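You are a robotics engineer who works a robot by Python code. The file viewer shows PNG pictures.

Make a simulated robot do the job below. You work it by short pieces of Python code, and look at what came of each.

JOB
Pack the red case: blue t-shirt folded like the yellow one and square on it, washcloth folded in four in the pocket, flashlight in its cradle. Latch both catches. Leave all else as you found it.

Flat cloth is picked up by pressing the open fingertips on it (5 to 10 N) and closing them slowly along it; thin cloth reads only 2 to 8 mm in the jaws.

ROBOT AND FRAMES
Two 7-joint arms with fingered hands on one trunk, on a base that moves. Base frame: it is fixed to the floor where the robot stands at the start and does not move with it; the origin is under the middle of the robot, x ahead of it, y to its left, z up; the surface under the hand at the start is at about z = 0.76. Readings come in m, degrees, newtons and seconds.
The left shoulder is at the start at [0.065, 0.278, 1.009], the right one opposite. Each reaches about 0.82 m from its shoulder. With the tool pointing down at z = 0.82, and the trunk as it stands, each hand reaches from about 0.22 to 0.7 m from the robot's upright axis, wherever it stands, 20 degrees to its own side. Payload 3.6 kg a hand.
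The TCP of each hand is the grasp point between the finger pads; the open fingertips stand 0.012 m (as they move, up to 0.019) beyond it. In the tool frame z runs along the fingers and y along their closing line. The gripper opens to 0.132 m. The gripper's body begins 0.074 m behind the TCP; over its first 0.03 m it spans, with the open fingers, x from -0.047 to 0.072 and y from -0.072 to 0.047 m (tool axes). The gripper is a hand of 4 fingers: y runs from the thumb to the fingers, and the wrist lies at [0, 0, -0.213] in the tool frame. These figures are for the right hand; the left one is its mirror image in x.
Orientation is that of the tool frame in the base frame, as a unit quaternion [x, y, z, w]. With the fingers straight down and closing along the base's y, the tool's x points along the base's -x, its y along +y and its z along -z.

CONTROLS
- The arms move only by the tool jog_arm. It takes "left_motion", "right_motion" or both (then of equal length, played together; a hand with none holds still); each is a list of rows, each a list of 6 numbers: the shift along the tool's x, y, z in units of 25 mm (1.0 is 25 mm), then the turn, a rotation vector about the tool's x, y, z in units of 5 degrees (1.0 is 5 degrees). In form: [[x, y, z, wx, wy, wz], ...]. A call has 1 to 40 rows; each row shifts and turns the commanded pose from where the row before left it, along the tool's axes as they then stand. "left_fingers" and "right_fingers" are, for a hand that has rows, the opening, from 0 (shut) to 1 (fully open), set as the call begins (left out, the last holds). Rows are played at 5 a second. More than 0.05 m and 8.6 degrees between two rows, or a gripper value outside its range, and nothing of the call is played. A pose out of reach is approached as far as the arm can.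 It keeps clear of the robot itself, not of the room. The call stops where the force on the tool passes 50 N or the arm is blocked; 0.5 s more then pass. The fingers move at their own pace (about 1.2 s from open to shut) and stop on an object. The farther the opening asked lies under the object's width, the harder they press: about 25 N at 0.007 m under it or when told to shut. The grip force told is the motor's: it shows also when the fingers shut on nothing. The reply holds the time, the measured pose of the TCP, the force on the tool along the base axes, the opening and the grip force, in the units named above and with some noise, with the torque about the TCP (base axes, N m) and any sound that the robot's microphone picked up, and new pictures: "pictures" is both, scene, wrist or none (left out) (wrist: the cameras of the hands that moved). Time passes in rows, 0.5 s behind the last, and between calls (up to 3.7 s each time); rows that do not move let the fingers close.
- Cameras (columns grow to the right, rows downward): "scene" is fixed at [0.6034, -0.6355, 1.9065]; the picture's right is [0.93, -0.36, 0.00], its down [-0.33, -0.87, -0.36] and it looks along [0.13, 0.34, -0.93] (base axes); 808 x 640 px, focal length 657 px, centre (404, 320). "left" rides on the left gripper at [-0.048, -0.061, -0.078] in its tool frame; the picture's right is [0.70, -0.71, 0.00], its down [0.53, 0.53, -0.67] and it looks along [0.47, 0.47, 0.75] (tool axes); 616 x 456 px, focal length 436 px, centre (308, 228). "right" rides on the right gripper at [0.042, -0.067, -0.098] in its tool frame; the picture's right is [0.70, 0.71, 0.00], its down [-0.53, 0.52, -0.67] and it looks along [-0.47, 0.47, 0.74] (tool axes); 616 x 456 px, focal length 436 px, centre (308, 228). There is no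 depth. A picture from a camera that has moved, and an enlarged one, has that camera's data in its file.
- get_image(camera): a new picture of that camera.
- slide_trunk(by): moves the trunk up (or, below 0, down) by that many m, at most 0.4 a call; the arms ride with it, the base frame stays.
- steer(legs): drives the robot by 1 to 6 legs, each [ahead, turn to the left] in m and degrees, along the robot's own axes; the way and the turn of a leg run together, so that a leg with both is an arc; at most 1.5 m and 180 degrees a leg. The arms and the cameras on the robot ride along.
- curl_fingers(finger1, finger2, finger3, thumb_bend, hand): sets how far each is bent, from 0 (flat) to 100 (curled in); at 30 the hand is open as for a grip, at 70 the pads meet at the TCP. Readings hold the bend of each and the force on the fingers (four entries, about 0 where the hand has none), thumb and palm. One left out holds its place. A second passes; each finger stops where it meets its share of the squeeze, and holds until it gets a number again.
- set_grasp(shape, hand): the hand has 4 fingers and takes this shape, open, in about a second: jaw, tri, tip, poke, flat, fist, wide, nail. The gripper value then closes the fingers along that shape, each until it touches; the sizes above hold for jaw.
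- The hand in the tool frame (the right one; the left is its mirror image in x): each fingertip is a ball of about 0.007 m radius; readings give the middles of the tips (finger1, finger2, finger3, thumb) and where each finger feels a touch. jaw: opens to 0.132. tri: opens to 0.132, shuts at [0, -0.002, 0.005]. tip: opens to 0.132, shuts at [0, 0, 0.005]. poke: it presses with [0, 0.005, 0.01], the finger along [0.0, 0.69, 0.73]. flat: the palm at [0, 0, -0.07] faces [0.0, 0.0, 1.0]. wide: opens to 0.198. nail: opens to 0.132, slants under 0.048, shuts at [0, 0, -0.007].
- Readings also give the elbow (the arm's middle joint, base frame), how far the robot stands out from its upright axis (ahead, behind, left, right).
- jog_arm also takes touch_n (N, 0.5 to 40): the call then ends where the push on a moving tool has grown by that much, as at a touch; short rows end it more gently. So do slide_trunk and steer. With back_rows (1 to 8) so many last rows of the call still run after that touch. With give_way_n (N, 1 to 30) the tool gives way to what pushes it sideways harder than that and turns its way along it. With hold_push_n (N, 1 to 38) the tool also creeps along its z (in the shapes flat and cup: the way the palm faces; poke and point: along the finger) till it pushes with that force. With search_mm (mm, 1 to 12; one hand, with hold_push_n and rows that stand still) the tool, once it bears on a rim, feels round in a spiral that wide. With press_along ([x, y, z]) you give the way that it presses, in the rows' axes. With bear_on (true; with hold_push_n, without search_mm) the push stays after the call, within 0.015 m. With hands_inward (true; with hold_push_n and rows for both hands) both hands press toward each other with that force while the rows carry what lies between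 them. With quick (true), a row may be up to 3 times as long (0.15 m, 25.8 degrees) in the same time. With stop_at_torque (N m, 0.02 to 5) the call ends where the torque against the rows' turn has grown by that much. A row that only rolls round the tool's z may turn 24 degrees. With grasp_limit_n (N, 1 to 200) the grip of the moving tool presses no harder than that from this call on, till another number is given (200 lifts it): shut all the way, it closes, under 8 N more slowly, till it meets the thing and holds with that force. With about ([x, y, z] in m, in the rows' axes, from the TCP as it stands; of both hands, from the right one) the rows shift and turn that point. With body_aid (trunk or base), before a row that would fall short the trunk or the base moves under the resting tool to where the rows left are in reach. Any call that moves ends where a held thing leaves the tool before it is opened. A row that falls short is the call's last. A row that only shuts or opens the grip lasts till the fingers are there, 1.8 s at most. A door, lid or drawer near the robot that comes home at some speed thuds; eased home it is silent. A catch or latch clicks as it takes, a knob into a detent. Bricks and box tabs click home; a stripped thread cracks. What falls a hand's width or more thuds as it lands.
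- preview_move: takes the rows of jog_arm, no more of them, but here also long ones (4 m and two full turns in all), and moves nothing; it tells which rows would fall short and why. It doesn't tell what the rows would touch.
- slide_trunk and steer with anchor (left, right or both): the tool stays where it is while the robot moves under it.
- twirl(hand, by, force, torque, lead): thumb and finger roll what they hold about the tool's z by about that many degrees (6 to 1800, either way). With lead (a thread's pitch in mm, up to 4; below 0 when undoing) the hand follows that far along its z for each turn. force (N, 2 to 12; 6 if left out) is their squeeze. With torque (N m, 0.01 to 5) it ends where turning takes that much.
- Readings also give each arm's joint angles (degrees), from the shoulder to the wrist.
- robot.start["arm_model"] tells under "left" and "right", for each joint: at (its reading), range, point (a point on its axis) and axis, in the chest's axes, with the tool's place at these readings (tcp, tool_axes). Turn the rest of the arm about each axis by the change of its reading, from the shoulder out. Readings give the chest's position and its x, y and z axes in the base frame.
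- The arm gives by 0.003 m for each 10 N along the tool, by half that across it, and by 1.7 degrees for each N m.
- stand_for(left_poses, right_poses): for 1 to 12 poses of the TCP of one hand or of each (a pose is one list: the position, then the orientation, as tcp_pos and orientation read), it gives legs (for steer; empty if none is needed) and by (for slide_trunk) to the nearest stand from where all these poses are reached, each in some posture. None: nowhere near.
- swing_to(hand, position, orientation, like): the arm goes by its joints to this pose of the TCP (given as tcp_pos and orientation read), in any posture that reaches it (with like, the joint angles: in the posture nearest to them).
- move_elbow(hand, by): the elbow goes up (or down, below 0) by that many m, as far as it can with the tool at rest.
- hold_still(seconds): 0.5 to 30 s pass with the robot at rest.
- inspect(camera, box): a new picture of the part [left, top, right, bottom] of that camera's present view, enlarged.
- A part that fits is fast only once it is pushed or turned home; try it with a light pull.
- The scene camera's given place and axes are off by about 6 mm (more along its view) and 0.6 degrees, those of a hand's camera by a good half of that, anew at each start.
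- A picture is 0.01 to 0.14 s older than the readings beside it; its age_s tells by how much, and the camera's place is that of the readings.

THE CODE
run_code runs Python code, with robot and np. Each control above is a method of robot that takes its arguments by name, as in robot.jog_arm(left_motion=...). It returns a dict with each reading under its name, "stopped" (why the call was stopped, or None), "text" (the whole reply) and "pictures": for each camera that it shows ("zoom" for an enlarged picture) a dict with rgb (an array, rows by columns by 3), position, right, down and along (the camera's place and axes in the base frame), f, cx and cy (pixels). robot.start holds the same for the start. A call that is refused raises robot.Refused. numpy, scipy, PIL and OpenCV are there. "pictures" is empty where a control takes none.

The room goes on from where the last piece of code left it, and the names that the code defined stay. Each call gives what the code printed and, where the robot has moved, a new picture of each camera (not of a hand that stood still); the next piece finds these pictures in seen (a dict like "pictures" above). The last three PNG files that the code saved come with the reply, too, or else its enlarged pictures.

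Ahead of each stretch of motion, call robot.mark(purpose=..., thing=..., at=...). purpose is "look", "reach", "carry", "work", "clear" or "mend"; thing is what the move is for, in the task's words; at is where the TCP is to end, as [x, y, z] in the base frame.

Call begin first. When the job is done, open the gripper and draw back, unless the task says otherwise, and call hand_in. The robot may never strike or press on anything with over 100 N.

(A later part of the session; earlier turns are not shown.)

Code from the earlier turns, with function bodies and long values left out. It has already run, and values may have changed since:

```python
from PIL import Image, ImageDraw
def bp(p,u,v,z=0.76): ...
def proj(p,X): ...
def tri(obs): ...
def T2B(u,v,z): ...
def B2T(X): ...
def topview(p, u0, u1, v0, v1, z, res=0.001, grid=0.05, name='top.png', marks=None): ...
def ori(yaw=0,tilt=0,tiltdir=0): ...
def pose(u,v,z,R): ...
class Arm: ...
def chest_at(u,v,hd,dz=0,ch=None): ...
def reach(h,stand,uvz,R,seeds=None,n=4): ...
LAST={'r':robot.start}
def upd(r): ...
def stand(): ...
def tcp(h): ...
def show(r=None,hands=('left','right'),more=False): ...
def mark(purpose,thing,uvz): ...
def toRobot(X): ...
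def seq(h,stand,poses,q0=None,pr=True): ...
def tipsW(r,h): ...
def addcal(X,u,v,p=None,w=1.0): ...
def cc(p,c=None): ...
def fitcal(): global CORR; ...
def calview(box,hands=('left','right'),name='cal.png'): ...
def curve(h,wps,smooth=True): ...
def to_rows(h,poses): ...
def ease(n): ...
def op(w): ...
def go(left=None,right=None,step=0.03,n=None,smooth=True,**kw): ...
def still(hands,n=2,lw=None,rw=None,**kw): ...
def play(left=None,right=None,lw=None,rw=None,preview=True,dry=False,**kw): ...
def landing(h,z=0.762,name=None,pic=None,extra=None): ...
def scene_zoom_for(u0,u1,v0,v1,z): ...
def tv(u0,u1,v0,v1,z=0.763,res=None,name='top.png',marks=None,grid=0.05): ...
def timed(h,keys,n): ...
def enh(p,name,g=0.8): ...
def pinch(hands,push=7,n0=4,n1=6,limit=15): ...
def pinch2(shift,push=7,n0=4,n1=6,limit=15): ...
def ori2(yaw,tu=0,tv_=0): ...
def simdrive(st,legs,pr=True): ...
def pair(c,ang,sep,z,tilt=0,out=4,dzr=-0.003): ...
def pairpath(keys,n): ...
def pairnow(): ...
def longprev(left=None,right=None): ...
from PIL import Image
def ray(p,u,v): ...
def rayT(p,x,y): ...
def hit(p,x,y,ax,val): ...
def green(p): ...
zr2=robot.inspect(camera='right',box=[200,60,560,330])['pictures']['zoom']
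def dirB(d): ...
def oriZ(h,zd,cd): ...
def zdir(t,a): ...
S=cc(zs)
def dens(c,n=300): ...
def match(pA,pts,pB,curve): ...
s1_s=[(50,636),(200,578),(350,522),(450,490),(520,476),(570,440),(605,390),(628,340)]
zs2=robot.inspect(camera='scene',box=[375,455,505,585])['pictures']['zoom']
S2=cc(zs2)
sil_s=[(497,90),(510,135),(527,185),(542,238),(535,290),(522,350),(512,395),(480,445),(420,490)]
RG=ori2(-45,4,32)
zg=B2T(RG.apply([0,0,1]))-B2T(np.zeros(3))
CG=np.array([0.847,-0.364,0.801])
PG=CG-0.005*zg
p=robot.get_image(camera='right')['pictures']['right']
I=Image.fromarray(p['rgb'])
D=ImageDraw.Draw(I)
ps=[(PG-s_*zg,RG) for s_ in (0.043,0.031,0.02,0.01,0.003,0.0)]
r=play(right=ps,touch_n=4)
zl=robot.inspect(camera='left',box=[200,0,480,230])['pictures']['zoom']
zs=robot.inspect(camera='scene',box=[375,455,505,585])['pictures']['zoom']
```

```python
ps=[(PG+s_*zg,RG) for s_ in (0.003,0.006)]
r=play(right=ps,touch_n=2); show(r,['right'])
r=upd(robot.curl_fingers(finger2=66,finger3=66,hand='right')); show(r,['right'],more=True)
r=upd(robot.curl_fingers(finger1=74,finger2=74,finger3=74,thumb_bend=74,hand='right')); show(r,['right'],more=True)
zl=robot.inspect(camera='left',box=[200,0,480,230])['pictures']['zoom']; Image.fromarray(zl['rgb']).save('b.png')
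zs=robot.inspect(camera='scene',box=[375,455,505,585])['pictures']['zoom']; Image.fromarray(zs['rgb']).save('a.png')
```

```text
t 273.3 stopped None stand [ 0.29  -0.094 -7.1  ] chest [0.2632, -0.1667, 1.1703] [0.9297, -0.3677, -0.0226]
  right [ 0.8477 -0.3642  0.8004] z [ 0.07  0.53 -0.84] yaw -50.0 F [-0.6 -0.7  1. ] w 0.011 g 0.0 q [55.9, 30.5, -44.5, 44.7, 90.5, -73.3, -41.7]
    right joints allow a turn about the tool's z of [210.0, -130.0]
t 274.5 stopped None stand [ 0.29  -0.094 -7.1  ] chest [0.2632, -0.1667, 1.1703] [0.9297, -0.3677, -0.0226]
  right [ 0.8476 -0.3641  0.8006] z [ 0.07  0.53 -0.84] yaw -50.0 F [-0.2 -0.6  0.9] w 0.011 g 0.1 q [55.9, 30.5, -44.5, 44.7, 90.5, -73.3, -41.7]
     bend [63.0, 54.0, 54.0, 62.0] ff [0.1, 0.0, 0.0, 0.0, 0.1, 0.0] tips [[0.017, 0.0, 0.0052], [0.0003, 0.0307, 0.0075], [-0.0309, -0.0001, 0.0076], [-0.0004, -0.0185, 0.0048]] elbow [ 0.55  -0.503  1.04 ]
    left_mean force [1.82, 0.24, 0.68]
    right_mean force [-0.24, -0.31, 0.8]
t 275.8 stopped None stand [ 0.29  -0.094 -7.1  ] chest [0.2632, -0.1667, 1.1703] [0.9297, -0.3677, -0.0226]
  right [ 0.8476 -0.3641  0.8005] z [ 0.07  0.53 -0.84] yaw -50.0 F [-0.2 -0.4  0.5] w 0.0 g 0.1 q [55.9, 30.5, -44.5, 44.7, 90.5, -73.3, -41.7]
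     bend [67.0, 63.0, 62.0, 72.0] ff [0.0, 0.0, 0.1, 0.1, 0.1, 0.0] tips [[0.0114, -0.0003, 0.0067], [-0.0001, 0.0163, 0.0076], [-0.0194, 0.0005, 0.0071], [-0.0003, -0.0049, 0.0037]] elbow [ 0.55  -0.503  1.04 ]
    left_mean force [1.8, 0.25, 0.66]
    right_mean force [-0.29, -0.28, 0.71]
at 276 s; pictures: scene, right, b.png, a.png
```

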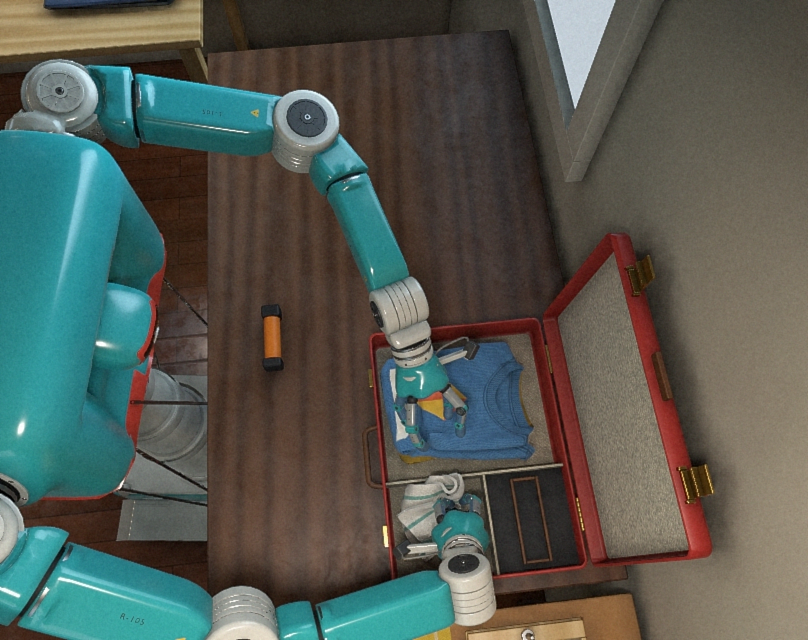

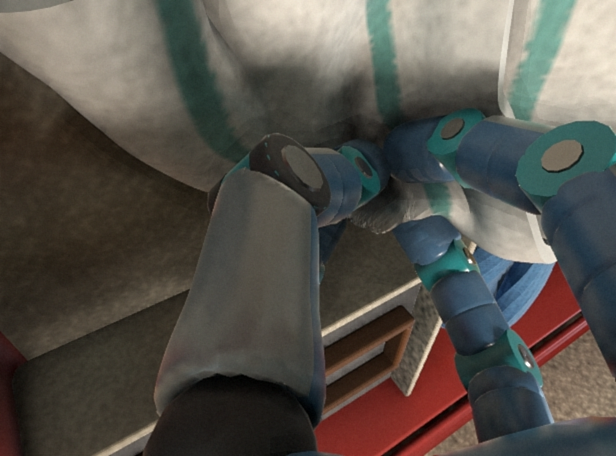

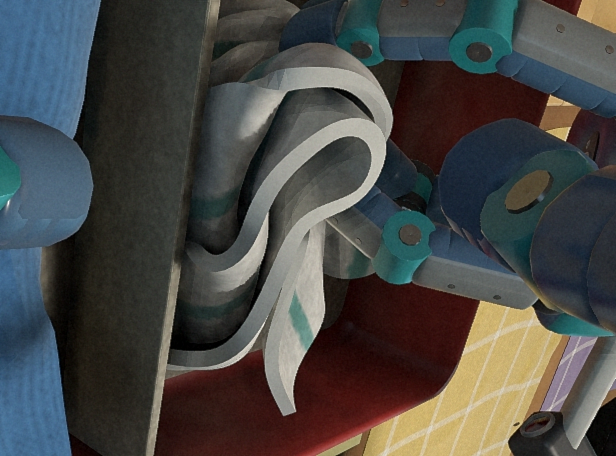

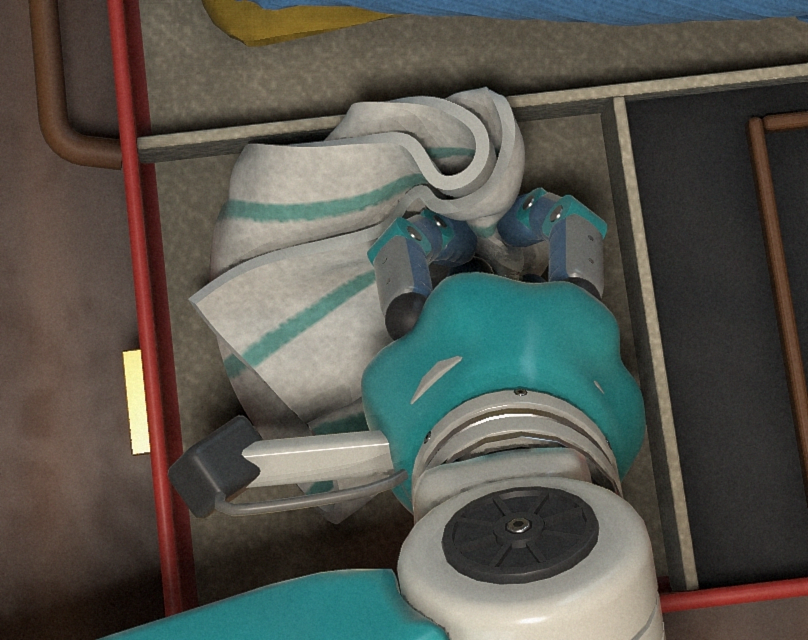

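```python
r=upd(robot.hold_still(seconds=0.6)); show(r,['right'],more=True)
T=np.array([B2T(x) for x in tipsW(LAST['r'],'right')]); print(T.round(4))
for a,b in ((0,1),(3,2),(3,1),(0,2),(0,3),(1,2)): print(a,b,round(np.linalg.norm(T[a]-T[b])-0.014,4))
zl=robot.inspect(camera='left',box=[200,0,480,230])['pictures']['zoom']; Image.fromarray(zl['rgb']).save('b.png')
zr=robot.inspect(camera='right',box=[270,90,530,290])['pictures']['zoom']; enh(zr,'c.png')
```

```text
t 280.3 stopped None stand [ 0.29  -0.094 -7.1  ] chest [0.2632, -0.1667, 1.1703] [0.9297, -0.3677, -0.0226]
  right [ 0.8476 -0.3641  0.8005] z [ 0.07  0.53 -0.84] yaw -50.0 F [-0.1 -0.4  0.7] w 0.0 g 0.2 q [55.9, 30.5, -44.5, 44.7, 90.5, -73.3, -41.7]
     bend [67.0, 63.0, 62.0, 72.0] ff [0.0, 0.0, 0.0, 0.0, 0.0, 0.0] tips [[0.0114, -0.0003, 0.0067], [-0.0001, 0.0163, 0.0076], [-0.0194, 0.0005, 0.0071], [-0.0003, -0.0049, 0.0037]] elbow [ 0.55  -0.503  1.04 ]
    left_mean force [1.8, 0.26, 0.78]
    right_mean force [-0.31, -0.18, 0.61]
[[ 0.8397 -0.3537  0.7985]
 [ 0.8595 -0.3506  0.801 ]
 [ 0.8624 -0.372   0.7883]
 [ 0.8447 -0.3652  0.7952]]
0 1 0.0062
3 2 0.0061
3 1 0.0076
0 2 0.0168
0 3 -0.0011
1 2 0.0109
at 281 s; pictures: scene, b.png, c.png
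```

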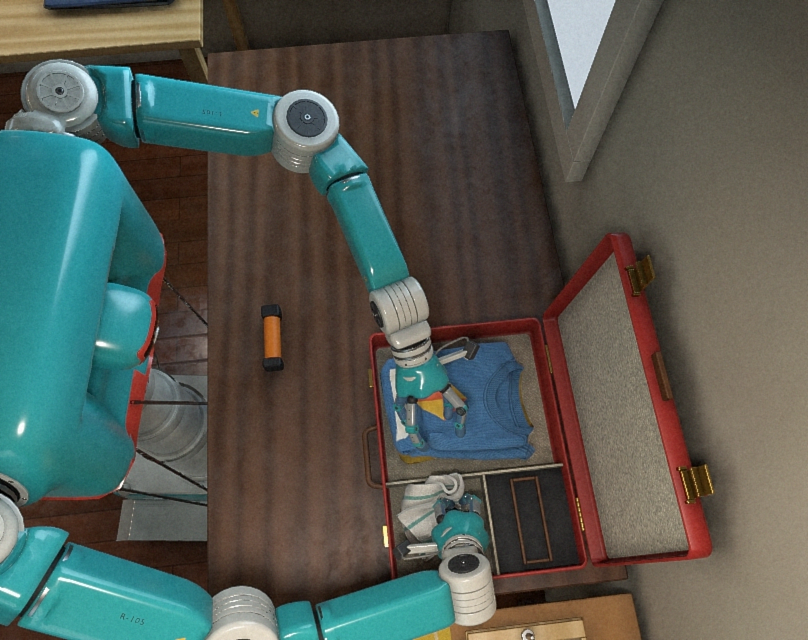

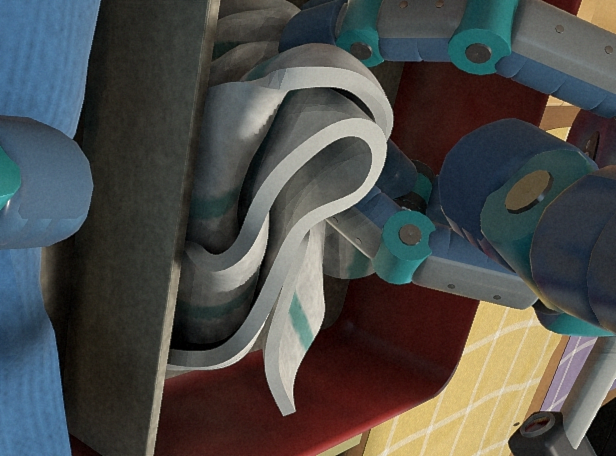

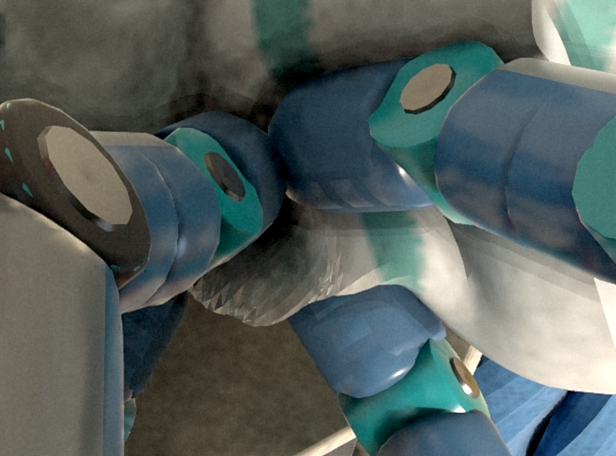

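```python
r=still(['right'],1,rw=0,grasp_limit_n=15); show(r,['right'],more=True)
p0,_=tcp('right')
ps=timed('right',[(0.4,(0.846,-0.370,0.822),ori2(-45,4,27)),(1,(0.835,-0.385,0.875),ori2(-45,3,10))],8)
pl_=timed('left',[(1,(0.80,-0.185,0.93),oriZ('left',zdir(62,-65),(1,0.4,0)))],8)
r=play(pl_,ps); show(r,['right'],more=True)
zs=robot.inspect(camera='scene',box=[375,455,505,585])['pictures']['zoom']; Image.fromarray(zs['rgb']).save('a.png')
```

```text
t 281.4 stopped None stand [ 0.29  -0.094 -7.1  ] chest [0.2632, -0.1667, 1.1703] [0.9297, -0.3677, -0.0227]
  right [ 0.8476 -0.3641  0.8004] z [ 0.07  0.53 -0.84] yaw -50.0 F [0.1 0.  0.4] w 0.0066 g 15.4 q [55.9, 30.5, -44.5, 44.7, 90.5, -73.3, -41.8]
     bend [68.0, 66.0, 64.0, 72.0] ff [0.0, 0.1, 0.1, 0.0, 0.0, 0.0] tips [[0.0102, 0.0, 0.005], [0.0, 0.0141, 0.0051], [-0.0162, 0.0006, 0.0051], [-0.0004, -0.0038, 0.0038]] elbow [ 0.55  -0.503  1.04 ]
    left_mean force [1.8, 0.23, 0.7]
    right_mean force [-0.28, -0.11, 0.56]
    right joints allow a turn about the tool's z of [210.0, -130.0]
t 283.4 stopped None stand [ 0.29  -0.094 -7.1  ] chest [0.2634, -0.1667, 1.1685] [0.9297, -0.3677, -0.0232]
  right [ 0.8353 -0.3844  0.8751] z [ 0.05  0.17 -0.98] yaw -45.4 F [ 0.2  0.1 -0.5] w 0.0064 g 14.7 q [64.8, 39.6, -55.7, 66.5, 79.4, -82.9, -16.9]
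     bend [69.0, 66.0, 64.0, 72.0] ff [0.0, 0.0, 0.0, 0.1, 0.0, 0.0] tips [[0.009, 0.0002, 0.005], [0.0002, 0.0128, 0.0052], [-0.0162, 0.0006, 0.0051], [-0.0004, -0.0038, 0.0038]] elbow [ 0.558 -0.534  1.096]
    left joints allow a turn about the tool's z of [280.0, -160.0]
    right joints allow a turn about the tool's z of [190.0, -150.0]
at 283 s; pictures: scene, right, left, a.png
```

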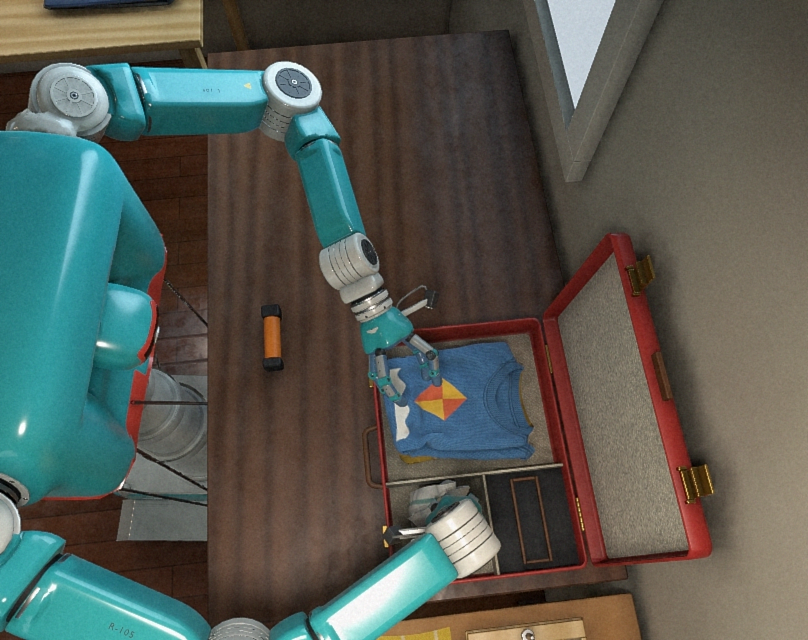

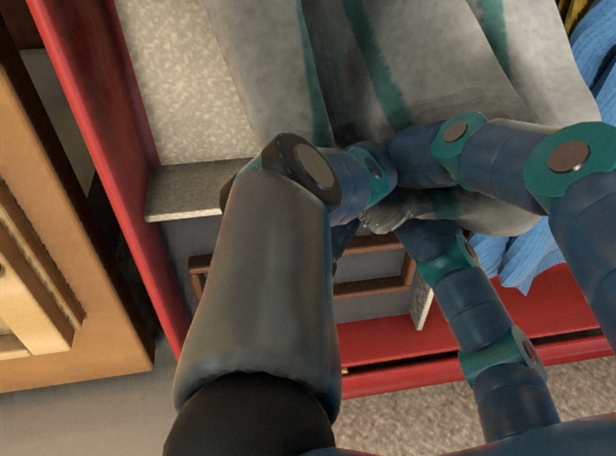

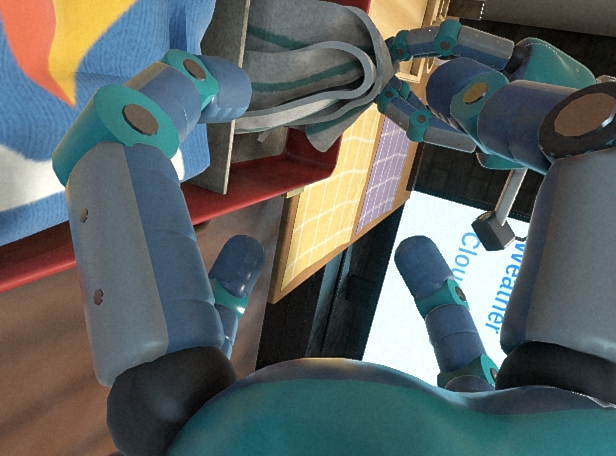

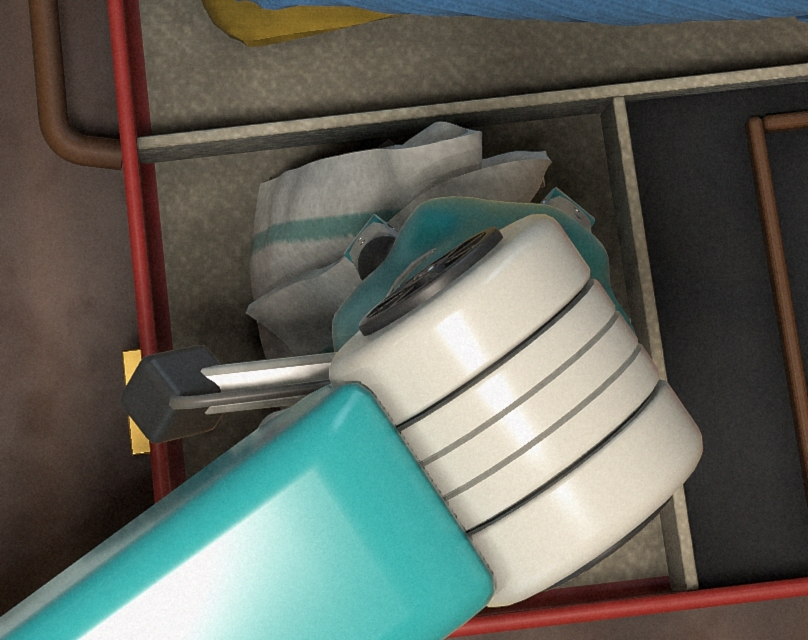

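```python
zl=robot.inspect(camera='left',box=[220,0,440,165])['pictures']['zoom']; enh(zl,'b.png')
for x,y in [(430,190),(470,190)]: print(hit(zl,x,y,1,-0.345).round(3))
```

```text
[ 0.842 -0.345  0.883]
[ 0.843 -0.345  0.892]
at 284 s; pictures: b.png
```

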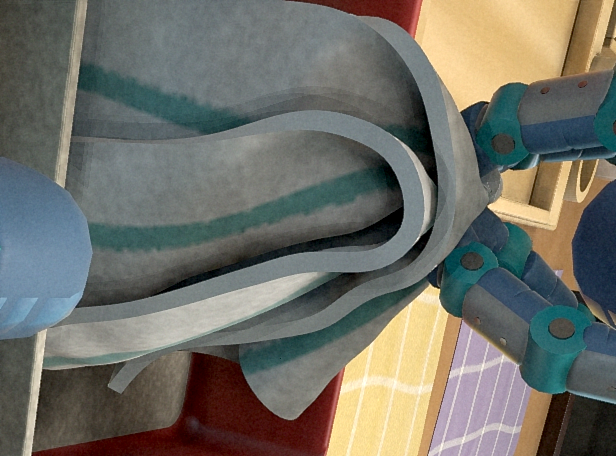

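```python
ps=timed('right',[(0.55,(0.822,-0.385,0.935),ori2(-45,0,2)),(1,(0.785,-0.385,0.965),ori2(-45,-3,0))],7)
r=play(right=ps); show(r,['right'],more=True)
pl=robot.get_image(camera='left')['pictures']['left']; 
zl=robot.inspect(camera='left',box=[230,20,530,245])['pictures']['zoom']; enh(zl,'b.png'); Image.fromarray(pl['rgb']).save('l.png')
```

```text
t 285.5 stopped None stand [ 0.29  -0.094 -7.1  ] chest [0.2633, -0.167, 1.1685] [0.9297, -0.3677, -0.0232]
  right [ 0.7838 -0.385   0.9643] z [-0.05  0.   -1.  ] yaw -45.0 F [ 0.   0.3 -0.5] w 0.0066 g 15.1 q [71.5, 45.4, -55.5, 81.9, 82.1, -100.5, -3.7]
     bend [69.0, 66.0, 64.0, 72.0] ff [0.0, 0.0, 0.0, 0.1, 0.0, 0.0] tips [[0.0095, 0.0001, 0.0048], [0.0002, 0.0128, 0.0052], [-0.0162, 0.0006, 0.0051], [-0.0004, -0.0038, 0.0038]] elbow [ 0.558 -0.55   1.142]
    right joints allow a turn about the tool's z of [180.0, -160.0]
at 286 s; pictures: scene, right, b.png, l.png
```

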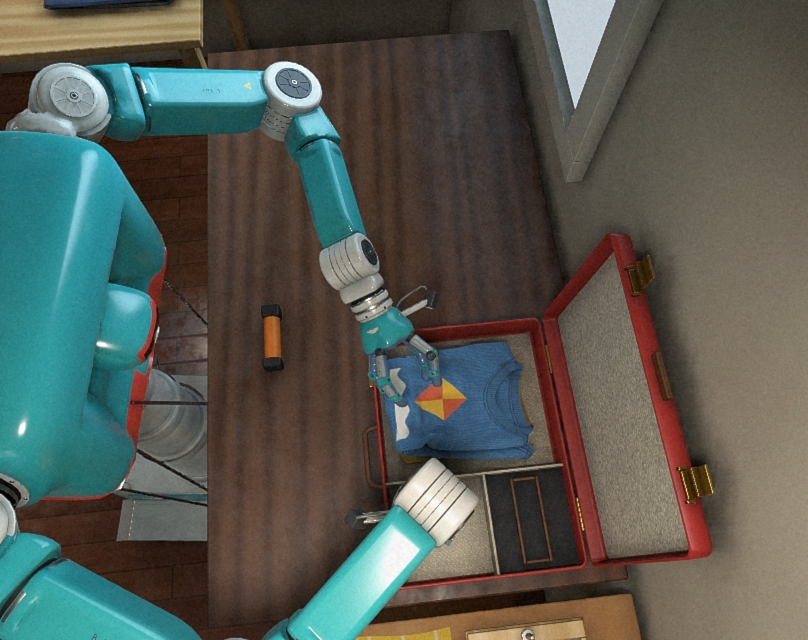

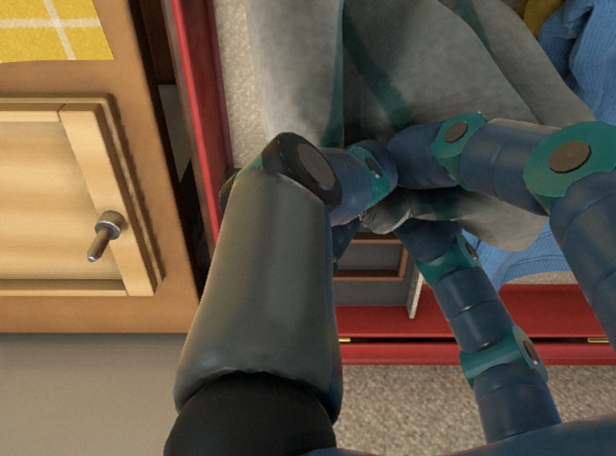

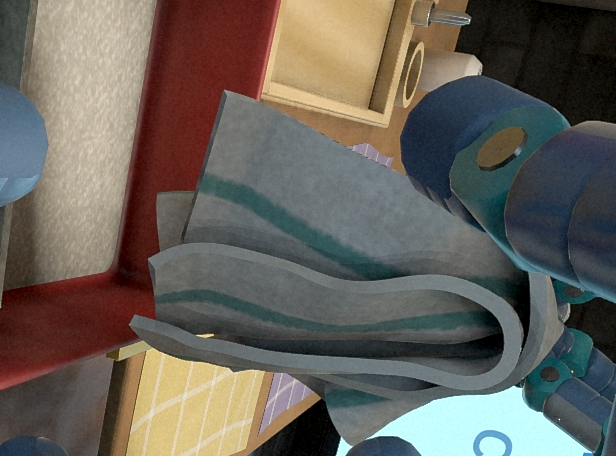

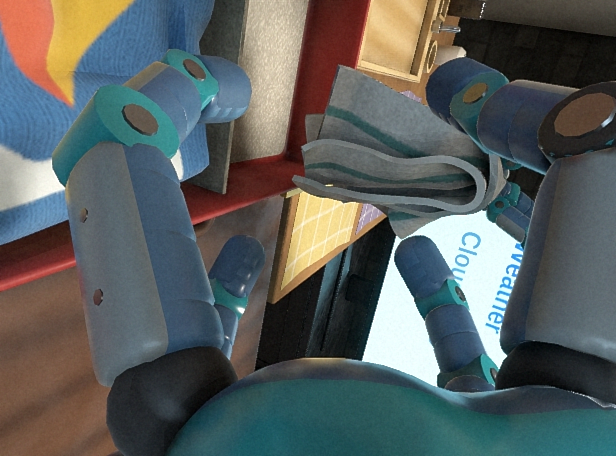

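```python
zl1=zl; r1=tcp('right'); pr1=robot.get_image(camera='right')['pictures']['right']
ps=timed('right',[(0.62,(0.675,-0.372,0.964),ori2(-20,-3,0)),(1,(0.652,-0.362,0.93),ori2(-10,-3,0))],9)
r=play(right=ps); show(r,['right'])
pl=robot.get_image(camera='left')['pictures']['left']; 
zl=robot.inspect(camera='left',box=[200,180,480,390])['pictures']['zoom']; enh(zl,'b.png'); Image.fromarray(pl['rgb']).save('l.png')
```

```text
t 288.5 stopped None stand [ 0.29  -0.094 -7.1  ] chest [0.2634, -0.1667, 1.1687] [0.9297, -0.3677, -0.0231]
  right [ 0.6517 -0.3622  0.9306] z [-0.06 -0.   -1.  ] yaw -9.9 F [ 0.5  0.  -0.5] w 0.0064 g 15.1 q [60.9, 55.8, -55.9, 116.6, 83.5, -97.6, -16.9]
    right joints allow a turn about the tool's z of [190.0, -150.0]
at 289 s; pictures: scene, right, b.png, l.png
```

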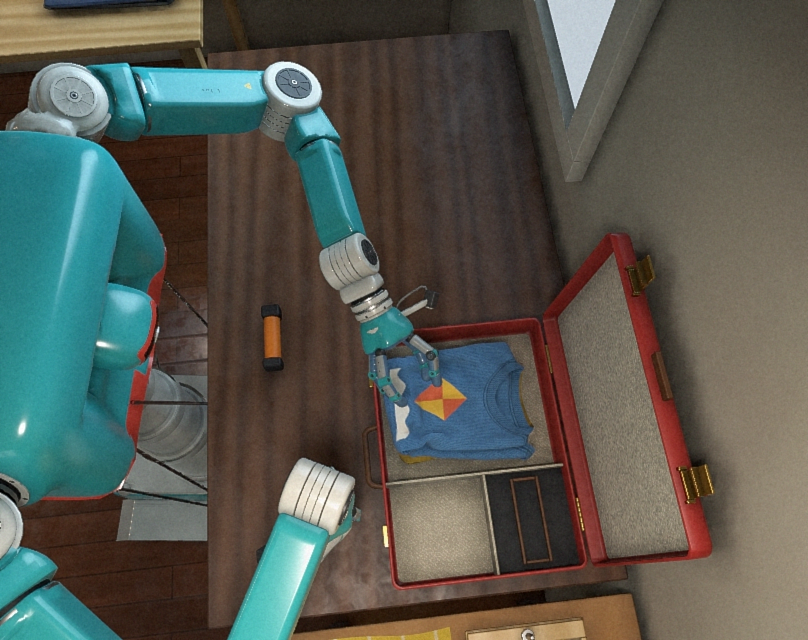

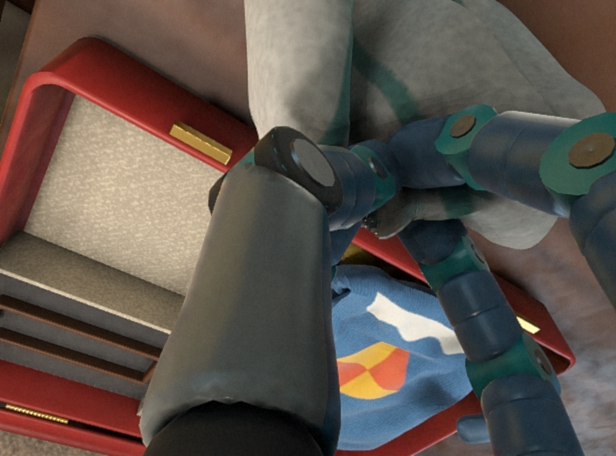

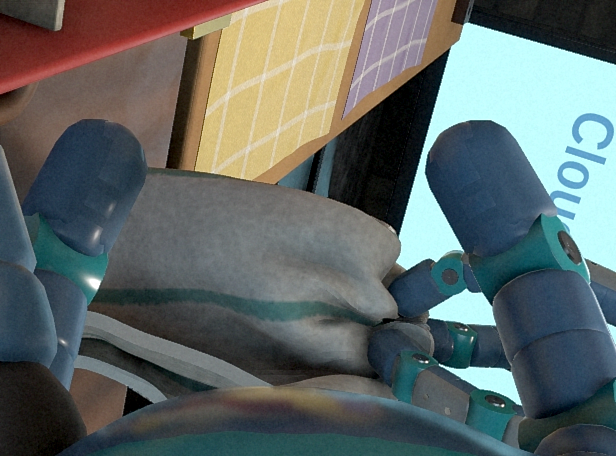

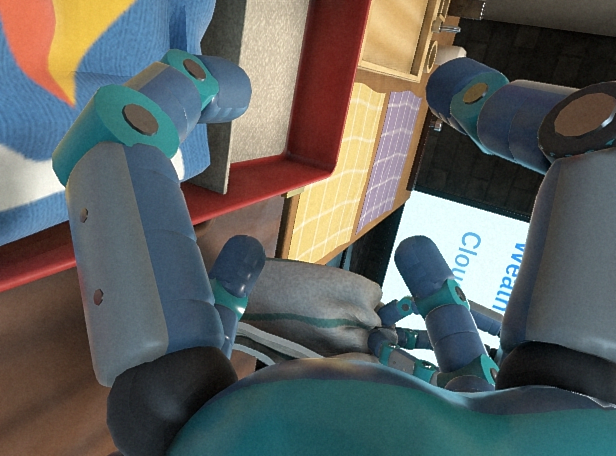

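```python
mark('mend','washcloth',(0.873,-0.386,0.80))
ps=timed('right',[(0.18,(0.69,-0.364,0.906),ori2(-10,-4,0)),(0.42,(0.76,-0.376,0.897),ori2(-22,-6,0)),(0.66,(0.82,-0.385,0.868),ori2(-38,-5,0)),(0.86,(0.86,-0.386,0.828),ori2(-45,0,0)),(1,(0.872,-0.386,0.802),ori2(-45,3,0))],18)
r=play(right=ps); show(r,['right'],more=True)
pl=robot.get_image(camera='left')['pictures']['left']; 
zl=robot.inspect(camera='left',box=[200,0,440,200])['pictures']['zoom']; enh(zl,'b.png')
tv(0.68,0.98,-0.52,-0.26,z=0.778)
```

```text
t 292.6 stopped None stand [ 0.29  -0.094 -7.1  ] chest [0.2633, -0.1669, 1.1687] [0.9297, -0.3677, -0.0231]
  right [ 0.8734 -0.3852  0.8037] z [ 0.06  0.   -1.  ] yaw -45.1 F [-0.1  0.2  0.5] w 0.0064 g 15.3 q [67.3, 24.7, -60.2, 41.5, 69.4, -76.8, -24.5]
     bend [70.0, 66.0, 65.0, 72.0] ff [0.1, 0.0, 0.0, 0.0, 0.0, 0.1] tips [[0.0087, 0.0, 0.0047], [0.0002, 0.0128, 0.0052], [-0.0152, 0.0003, 0.0054], [0.0002, -0.004, 0.0028]] elbow [ 0.585 -0.458  1.077]
    right joints allow a turn about the tool's z of [200.0, -140.0]
at 293 s; pictures: scene, right, b.png, top.png
```

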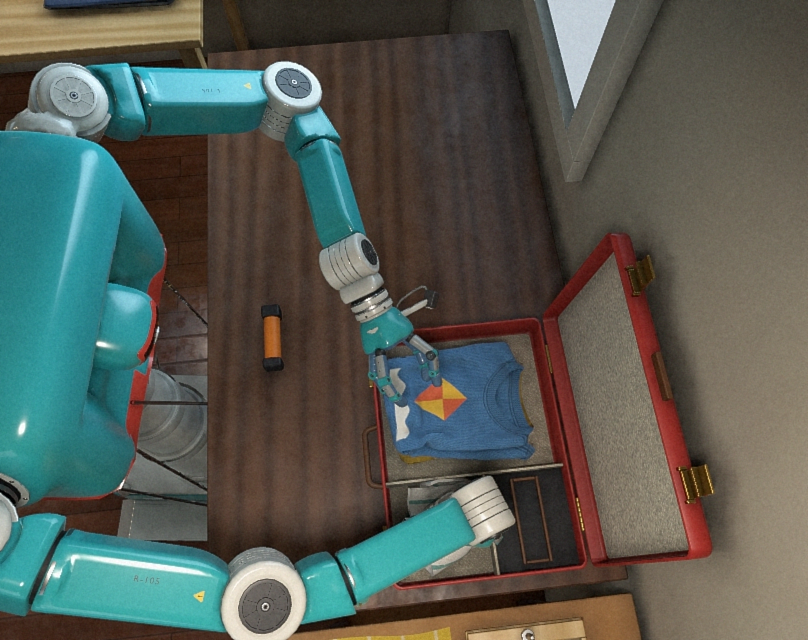

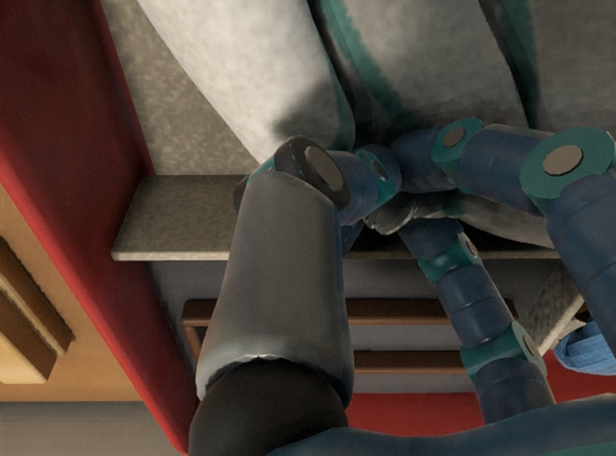

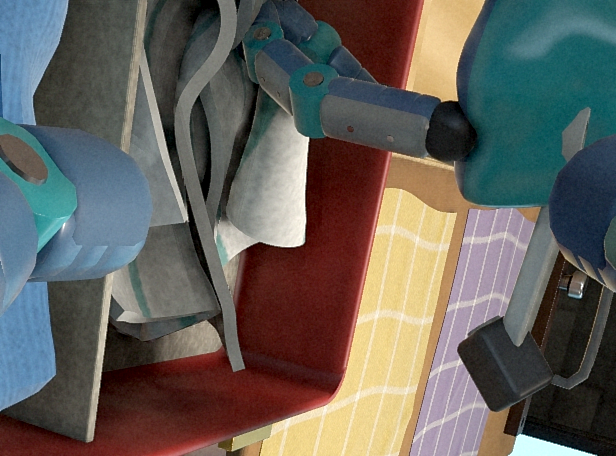

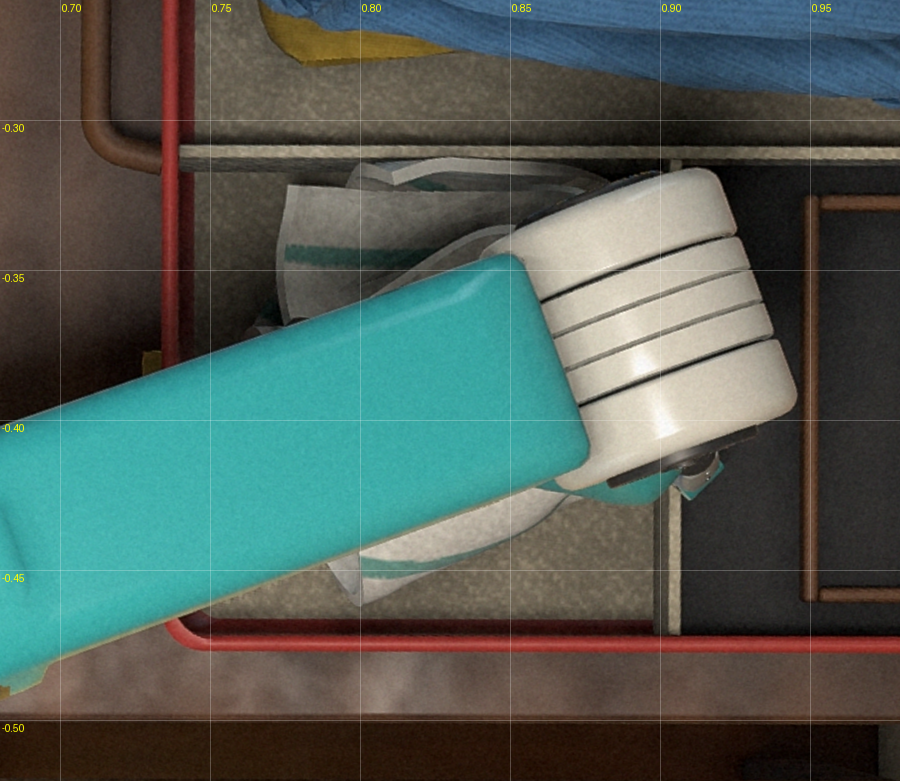

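```python
mark('clear','washcloth',(0.86,-0.389,0.86))
R=ori2(-45,3,0)
r=play(right=[(np.array([0.866,-0.389,0.799]),R)])
ps=[(np.array(p),R) for p in [(0.865,-0.389,0.799),(0.863,-0.389,0.802),(0.862,-0.389,0.812),(0.861,-0.389,0.83),(0.86,-0.389,0.848),(0.86,-0.389,0.86)]]
r=play(right=ps,rw=0.045); show(r,['right'],more=True)
zl=robot.inspect(camera='left',box=[200,0,440,200])['pictures']['zoom']; enh(zl,'b.png')
tv(0.68,0.98,-0.52,-0.26,z=0.778)
```

```text
t 294.8 stopped None stand [ 0.29  -0.094 -7.1  ] chest [0.2633, -0.1668, 1.1688] [0.9297, -0.3677, -0.023]
  right [ 0.8608 -0.3884  0.8601] z [ 0.05 -0.   -1.  ] yaw -45.0 F [0.  0.3 0.3] w 0.0456 g 0.2 q [69.5, 32.4, -60.9, 55.5, 72.5, -83.6, -17.8]
     bend [56.0, 56.0, 56.0, 56.0] ff [0.0, 0.0, 0.1, 0.0, 0.1, 0.0] tips [[0.0291, -0.0001, 0.0048], [-0.0005, 0.0298, 0.0048], [-0.0296, 0.0002, 0.0056], [-0.0001, -0.0288, 0.0045]] elbow [ 0.581 -0.493  1.102]
    right joints allow a turn about the tool's z of [230.0, -150.0]
at 295 s; pictures: scene, right, b.png, top.png
```

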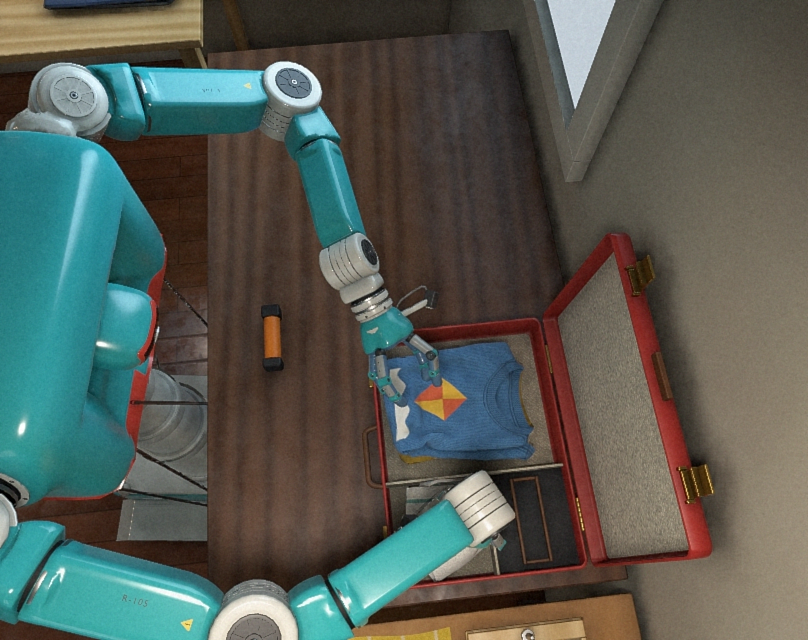

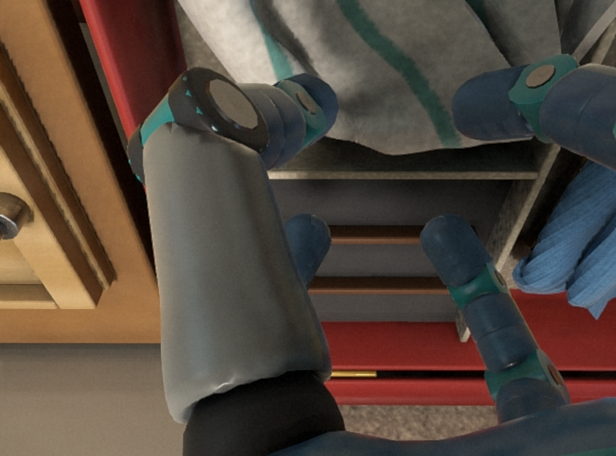

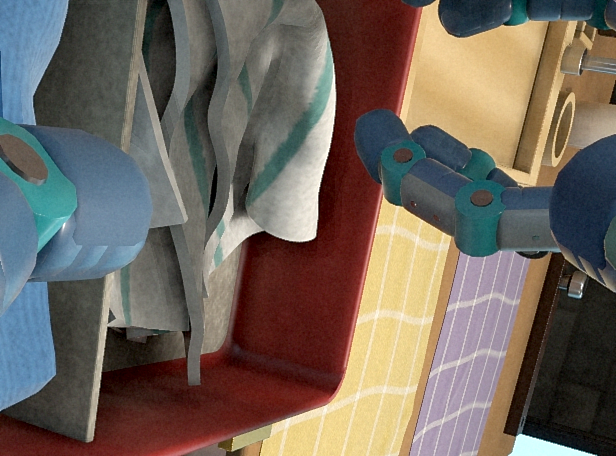

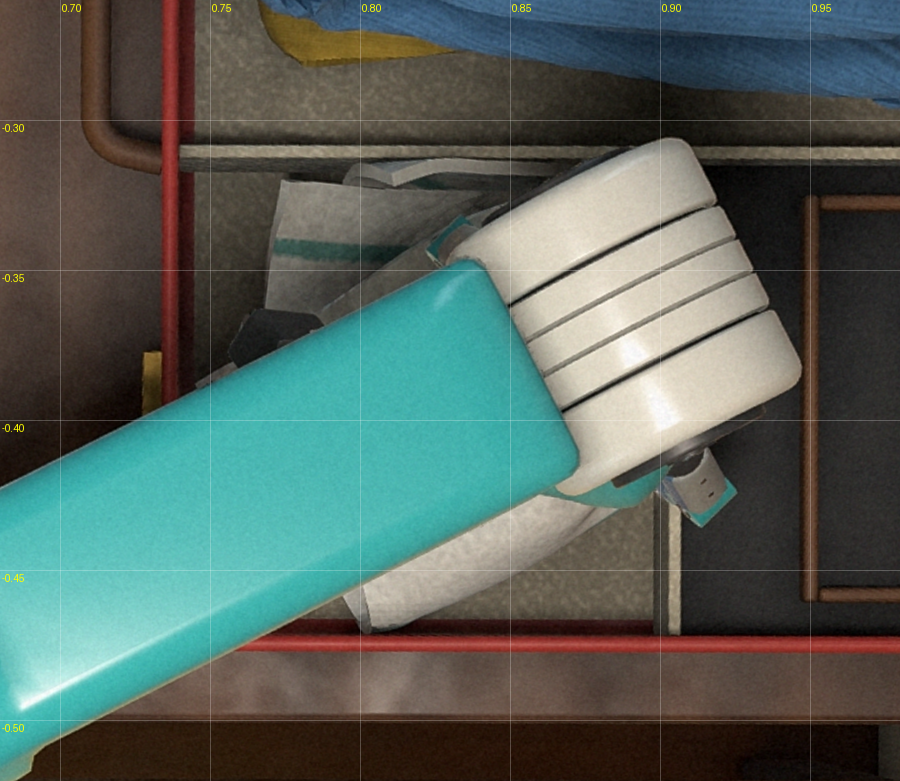

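```python
mark('clear','washcloth',(0.68,-0.35,0.915))
ps=timed('right',[(0.4,(0.80,-0.38,0.895),R),(1,(0.68,-0.355,0.915),ori2(-45,8,0))],8)
r=play(right=ps,rw=0.085); show(r,['right'])
zs=robot.inspect(camera='scene',box=[380,465,510,590])['pictures']['zoom']; enh(zs,'a.png')
zr=robot.get_image(camera='right')['pictures']['right']
tv(0.68,0.98,-0.52,-0.26,z=0.785)
```

```text
t 296.9 stopped None stand [ 0.29  -0.094 -7.1  ] chest [0.2632, -0.1669, 1.169] [0.9297, -0.3676, -0.0229]
  right [ 0.6796 -0.3559  0.9138] z [ 0.14  0.   -0.99] yaw -44.4 F [-0.1  0.2  0.1] w 0.0848 g 0.0 q [58.4, 55.4, -57.1, 119.5, 70.4, -91.4, 19.6]
    right joints allow a turn about the tool's z of [160.0, -190.0]
at 297 s; pictures: scene, right, a.png, top.png
```

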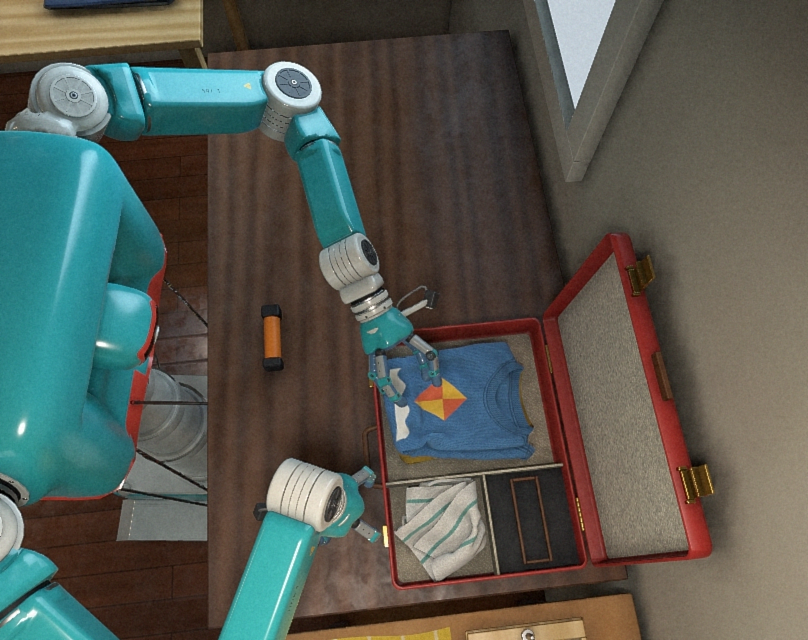

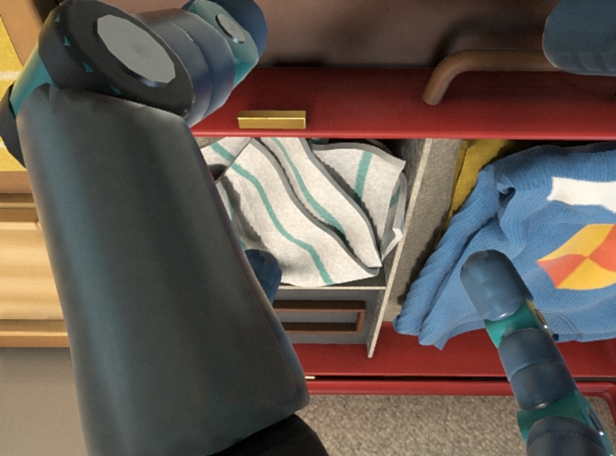

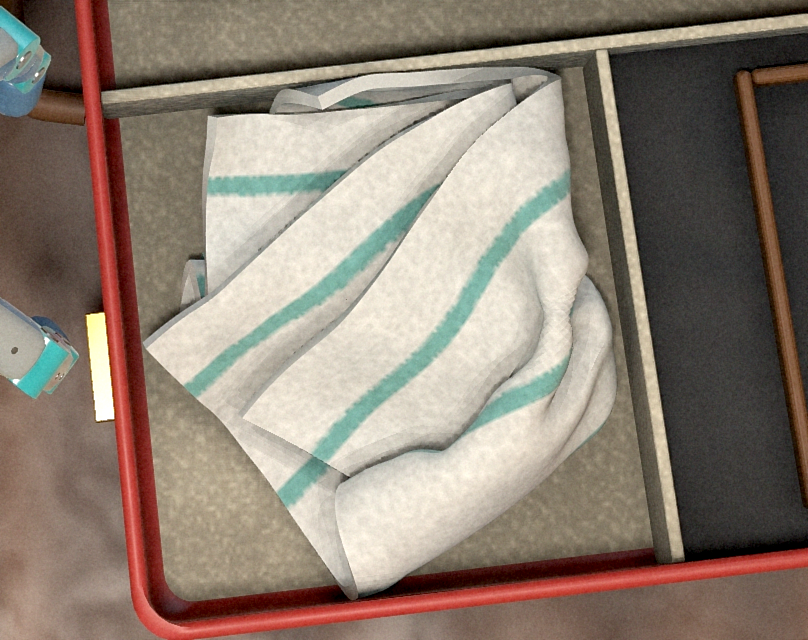

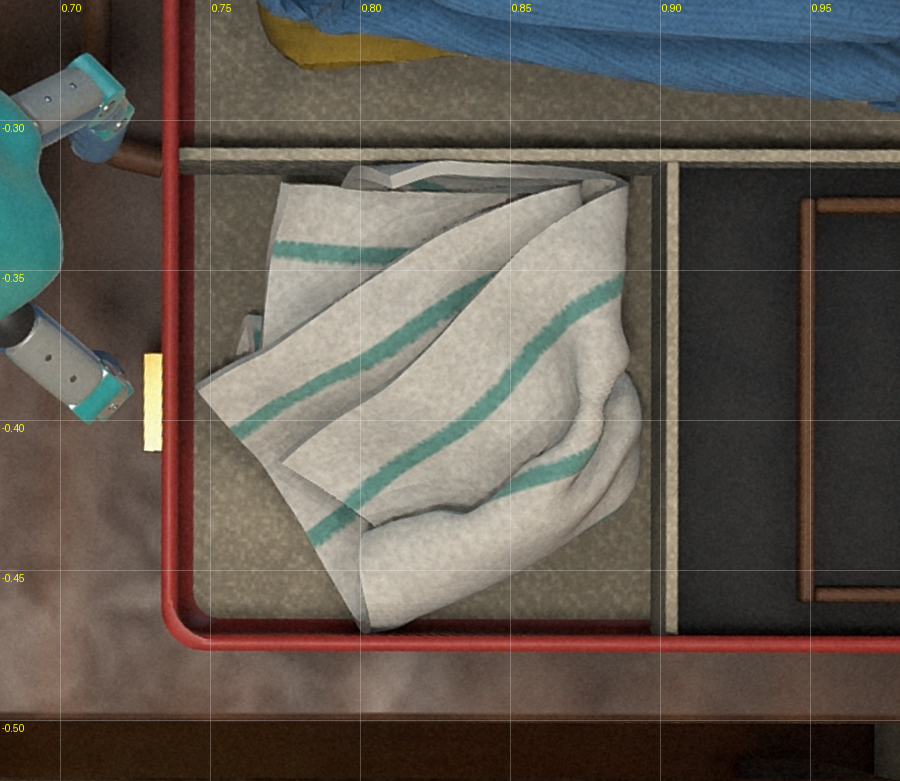

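```python
zr=robot.inspect(camera='right',box=[190,110,430,290])['pictures']['zoom']; enh(zr,'b.png')
zs3=robot.inspect(camera='scene',box=[450,500,500,540])['pictures']['zoom']; enh(zs3,'c.png')
zl=robot.inspect(camera='left',box=[200,0,440,200])['pictures']['zoom']; enh(zl,'l.png')
S=cc(zs)
```

```text
at 297 s; pictures: b.png, c.png, l.png
```

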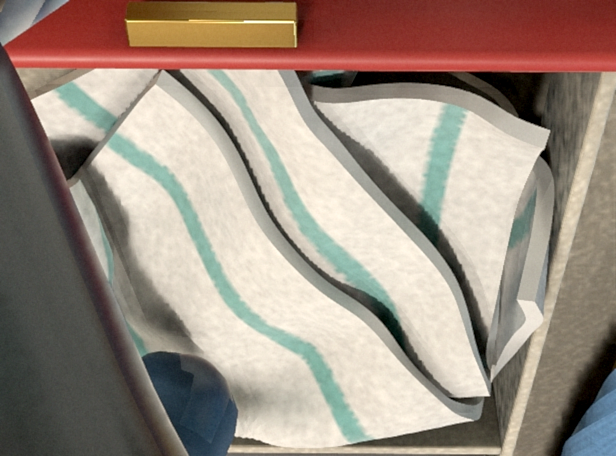

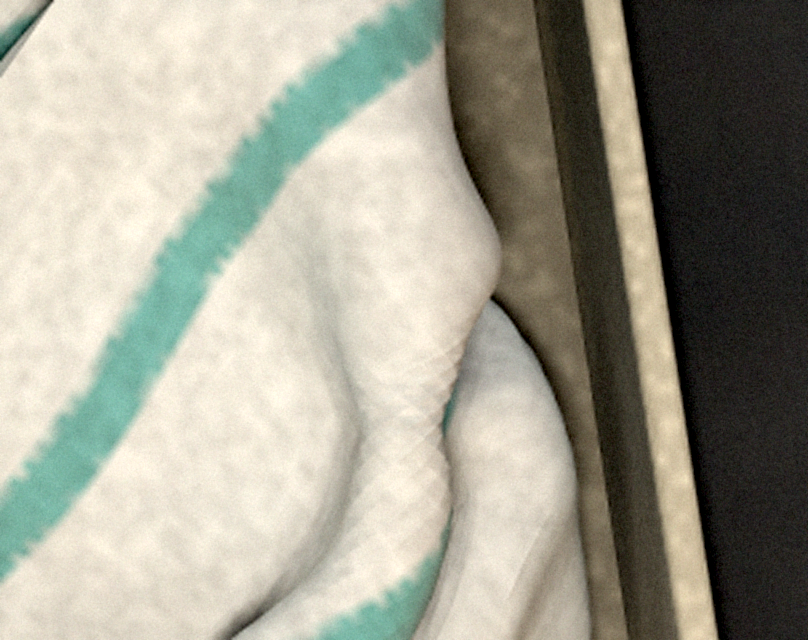

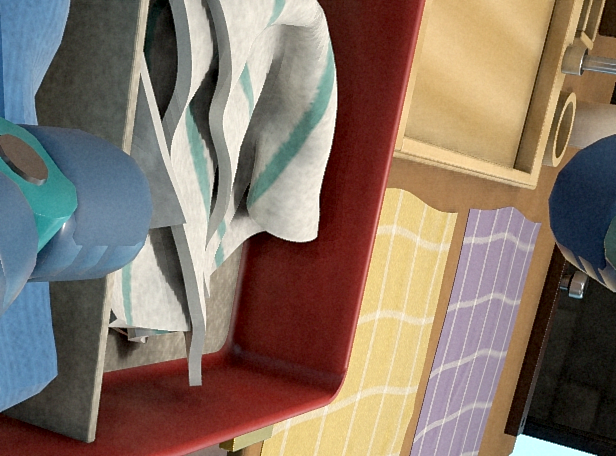

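```python
for nm,obs in [('L4',[(S,243,416),(zr,162,72)]),('L2',[(S,208,117),(zr,550,130)]),('L1',[(S,322,103),(zr,525,302)]),('L1',[(S,322,103),(zl,185,222)]),('L3',[(S,143,345),(zl,195,385)]),('L4 s1 end',[(S,320,458),(zr,110,135)]),('L4 pleat',[(S,350,474),(zr,72,180)]),('tube top',[(S,338,500),(zl,310,240)])]:
    X,e=tri(obs); print(nm,B2T(X).round(4),np.round(e,4))
edge_s=[(243,416),(300,355),(350,308),(400,240),(440,185),(480,135),(520,100),(555,78)]
match(zr,[(200,105),(240,165),(270,230),(320,280),(375,320),(420,385)],S,edge_s)
```

```text
L4 [ 0.7747 -0.4121  0.7713] [0.0011 0.0011]
L2 [ 0.7731 -0.3212  0.7945] [0.0009 0.0009]
L1 [ 0.8091 -0.3238  0.8156] [0.0006 0.0006]
L1 [ 0.8107 -0.3253  0.8207] [0.0018 0.0018]
L3 [ 0.7478 -0.3903  0.7961] [0.0029 0.0029]
L4 s1 end [ 0.7976 -0.4277  0.7684] [0.0006 0.0006]
L4 pleat [ 0.8053 -0.4356  0.7779] [0.0013 0.0013]
tube top [ 0.8031 -0.4424  0.8088] [0.0036 0.0036]
(200, 105) [([0.787, -0.403, 0.769], np.float64(0.0001))]
(240, 165) [([0.8, -0.393, 0.777], np.float64(0.0001))]
(270, 230) [([0.812, -0.385, 0.789], np.float64(0.0001))]
(320, 280) [([0.825, -0.372, 0.795], np.float64(0.0001))]
(375, 320) [([0.84, -0.357, 0.797], np.float64(0.0001))]
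(420, 385) [([0.853, -0.344, 0.809], np.float64(0.0))]
at 297 s; pictures: none, as the robot has not moved
```

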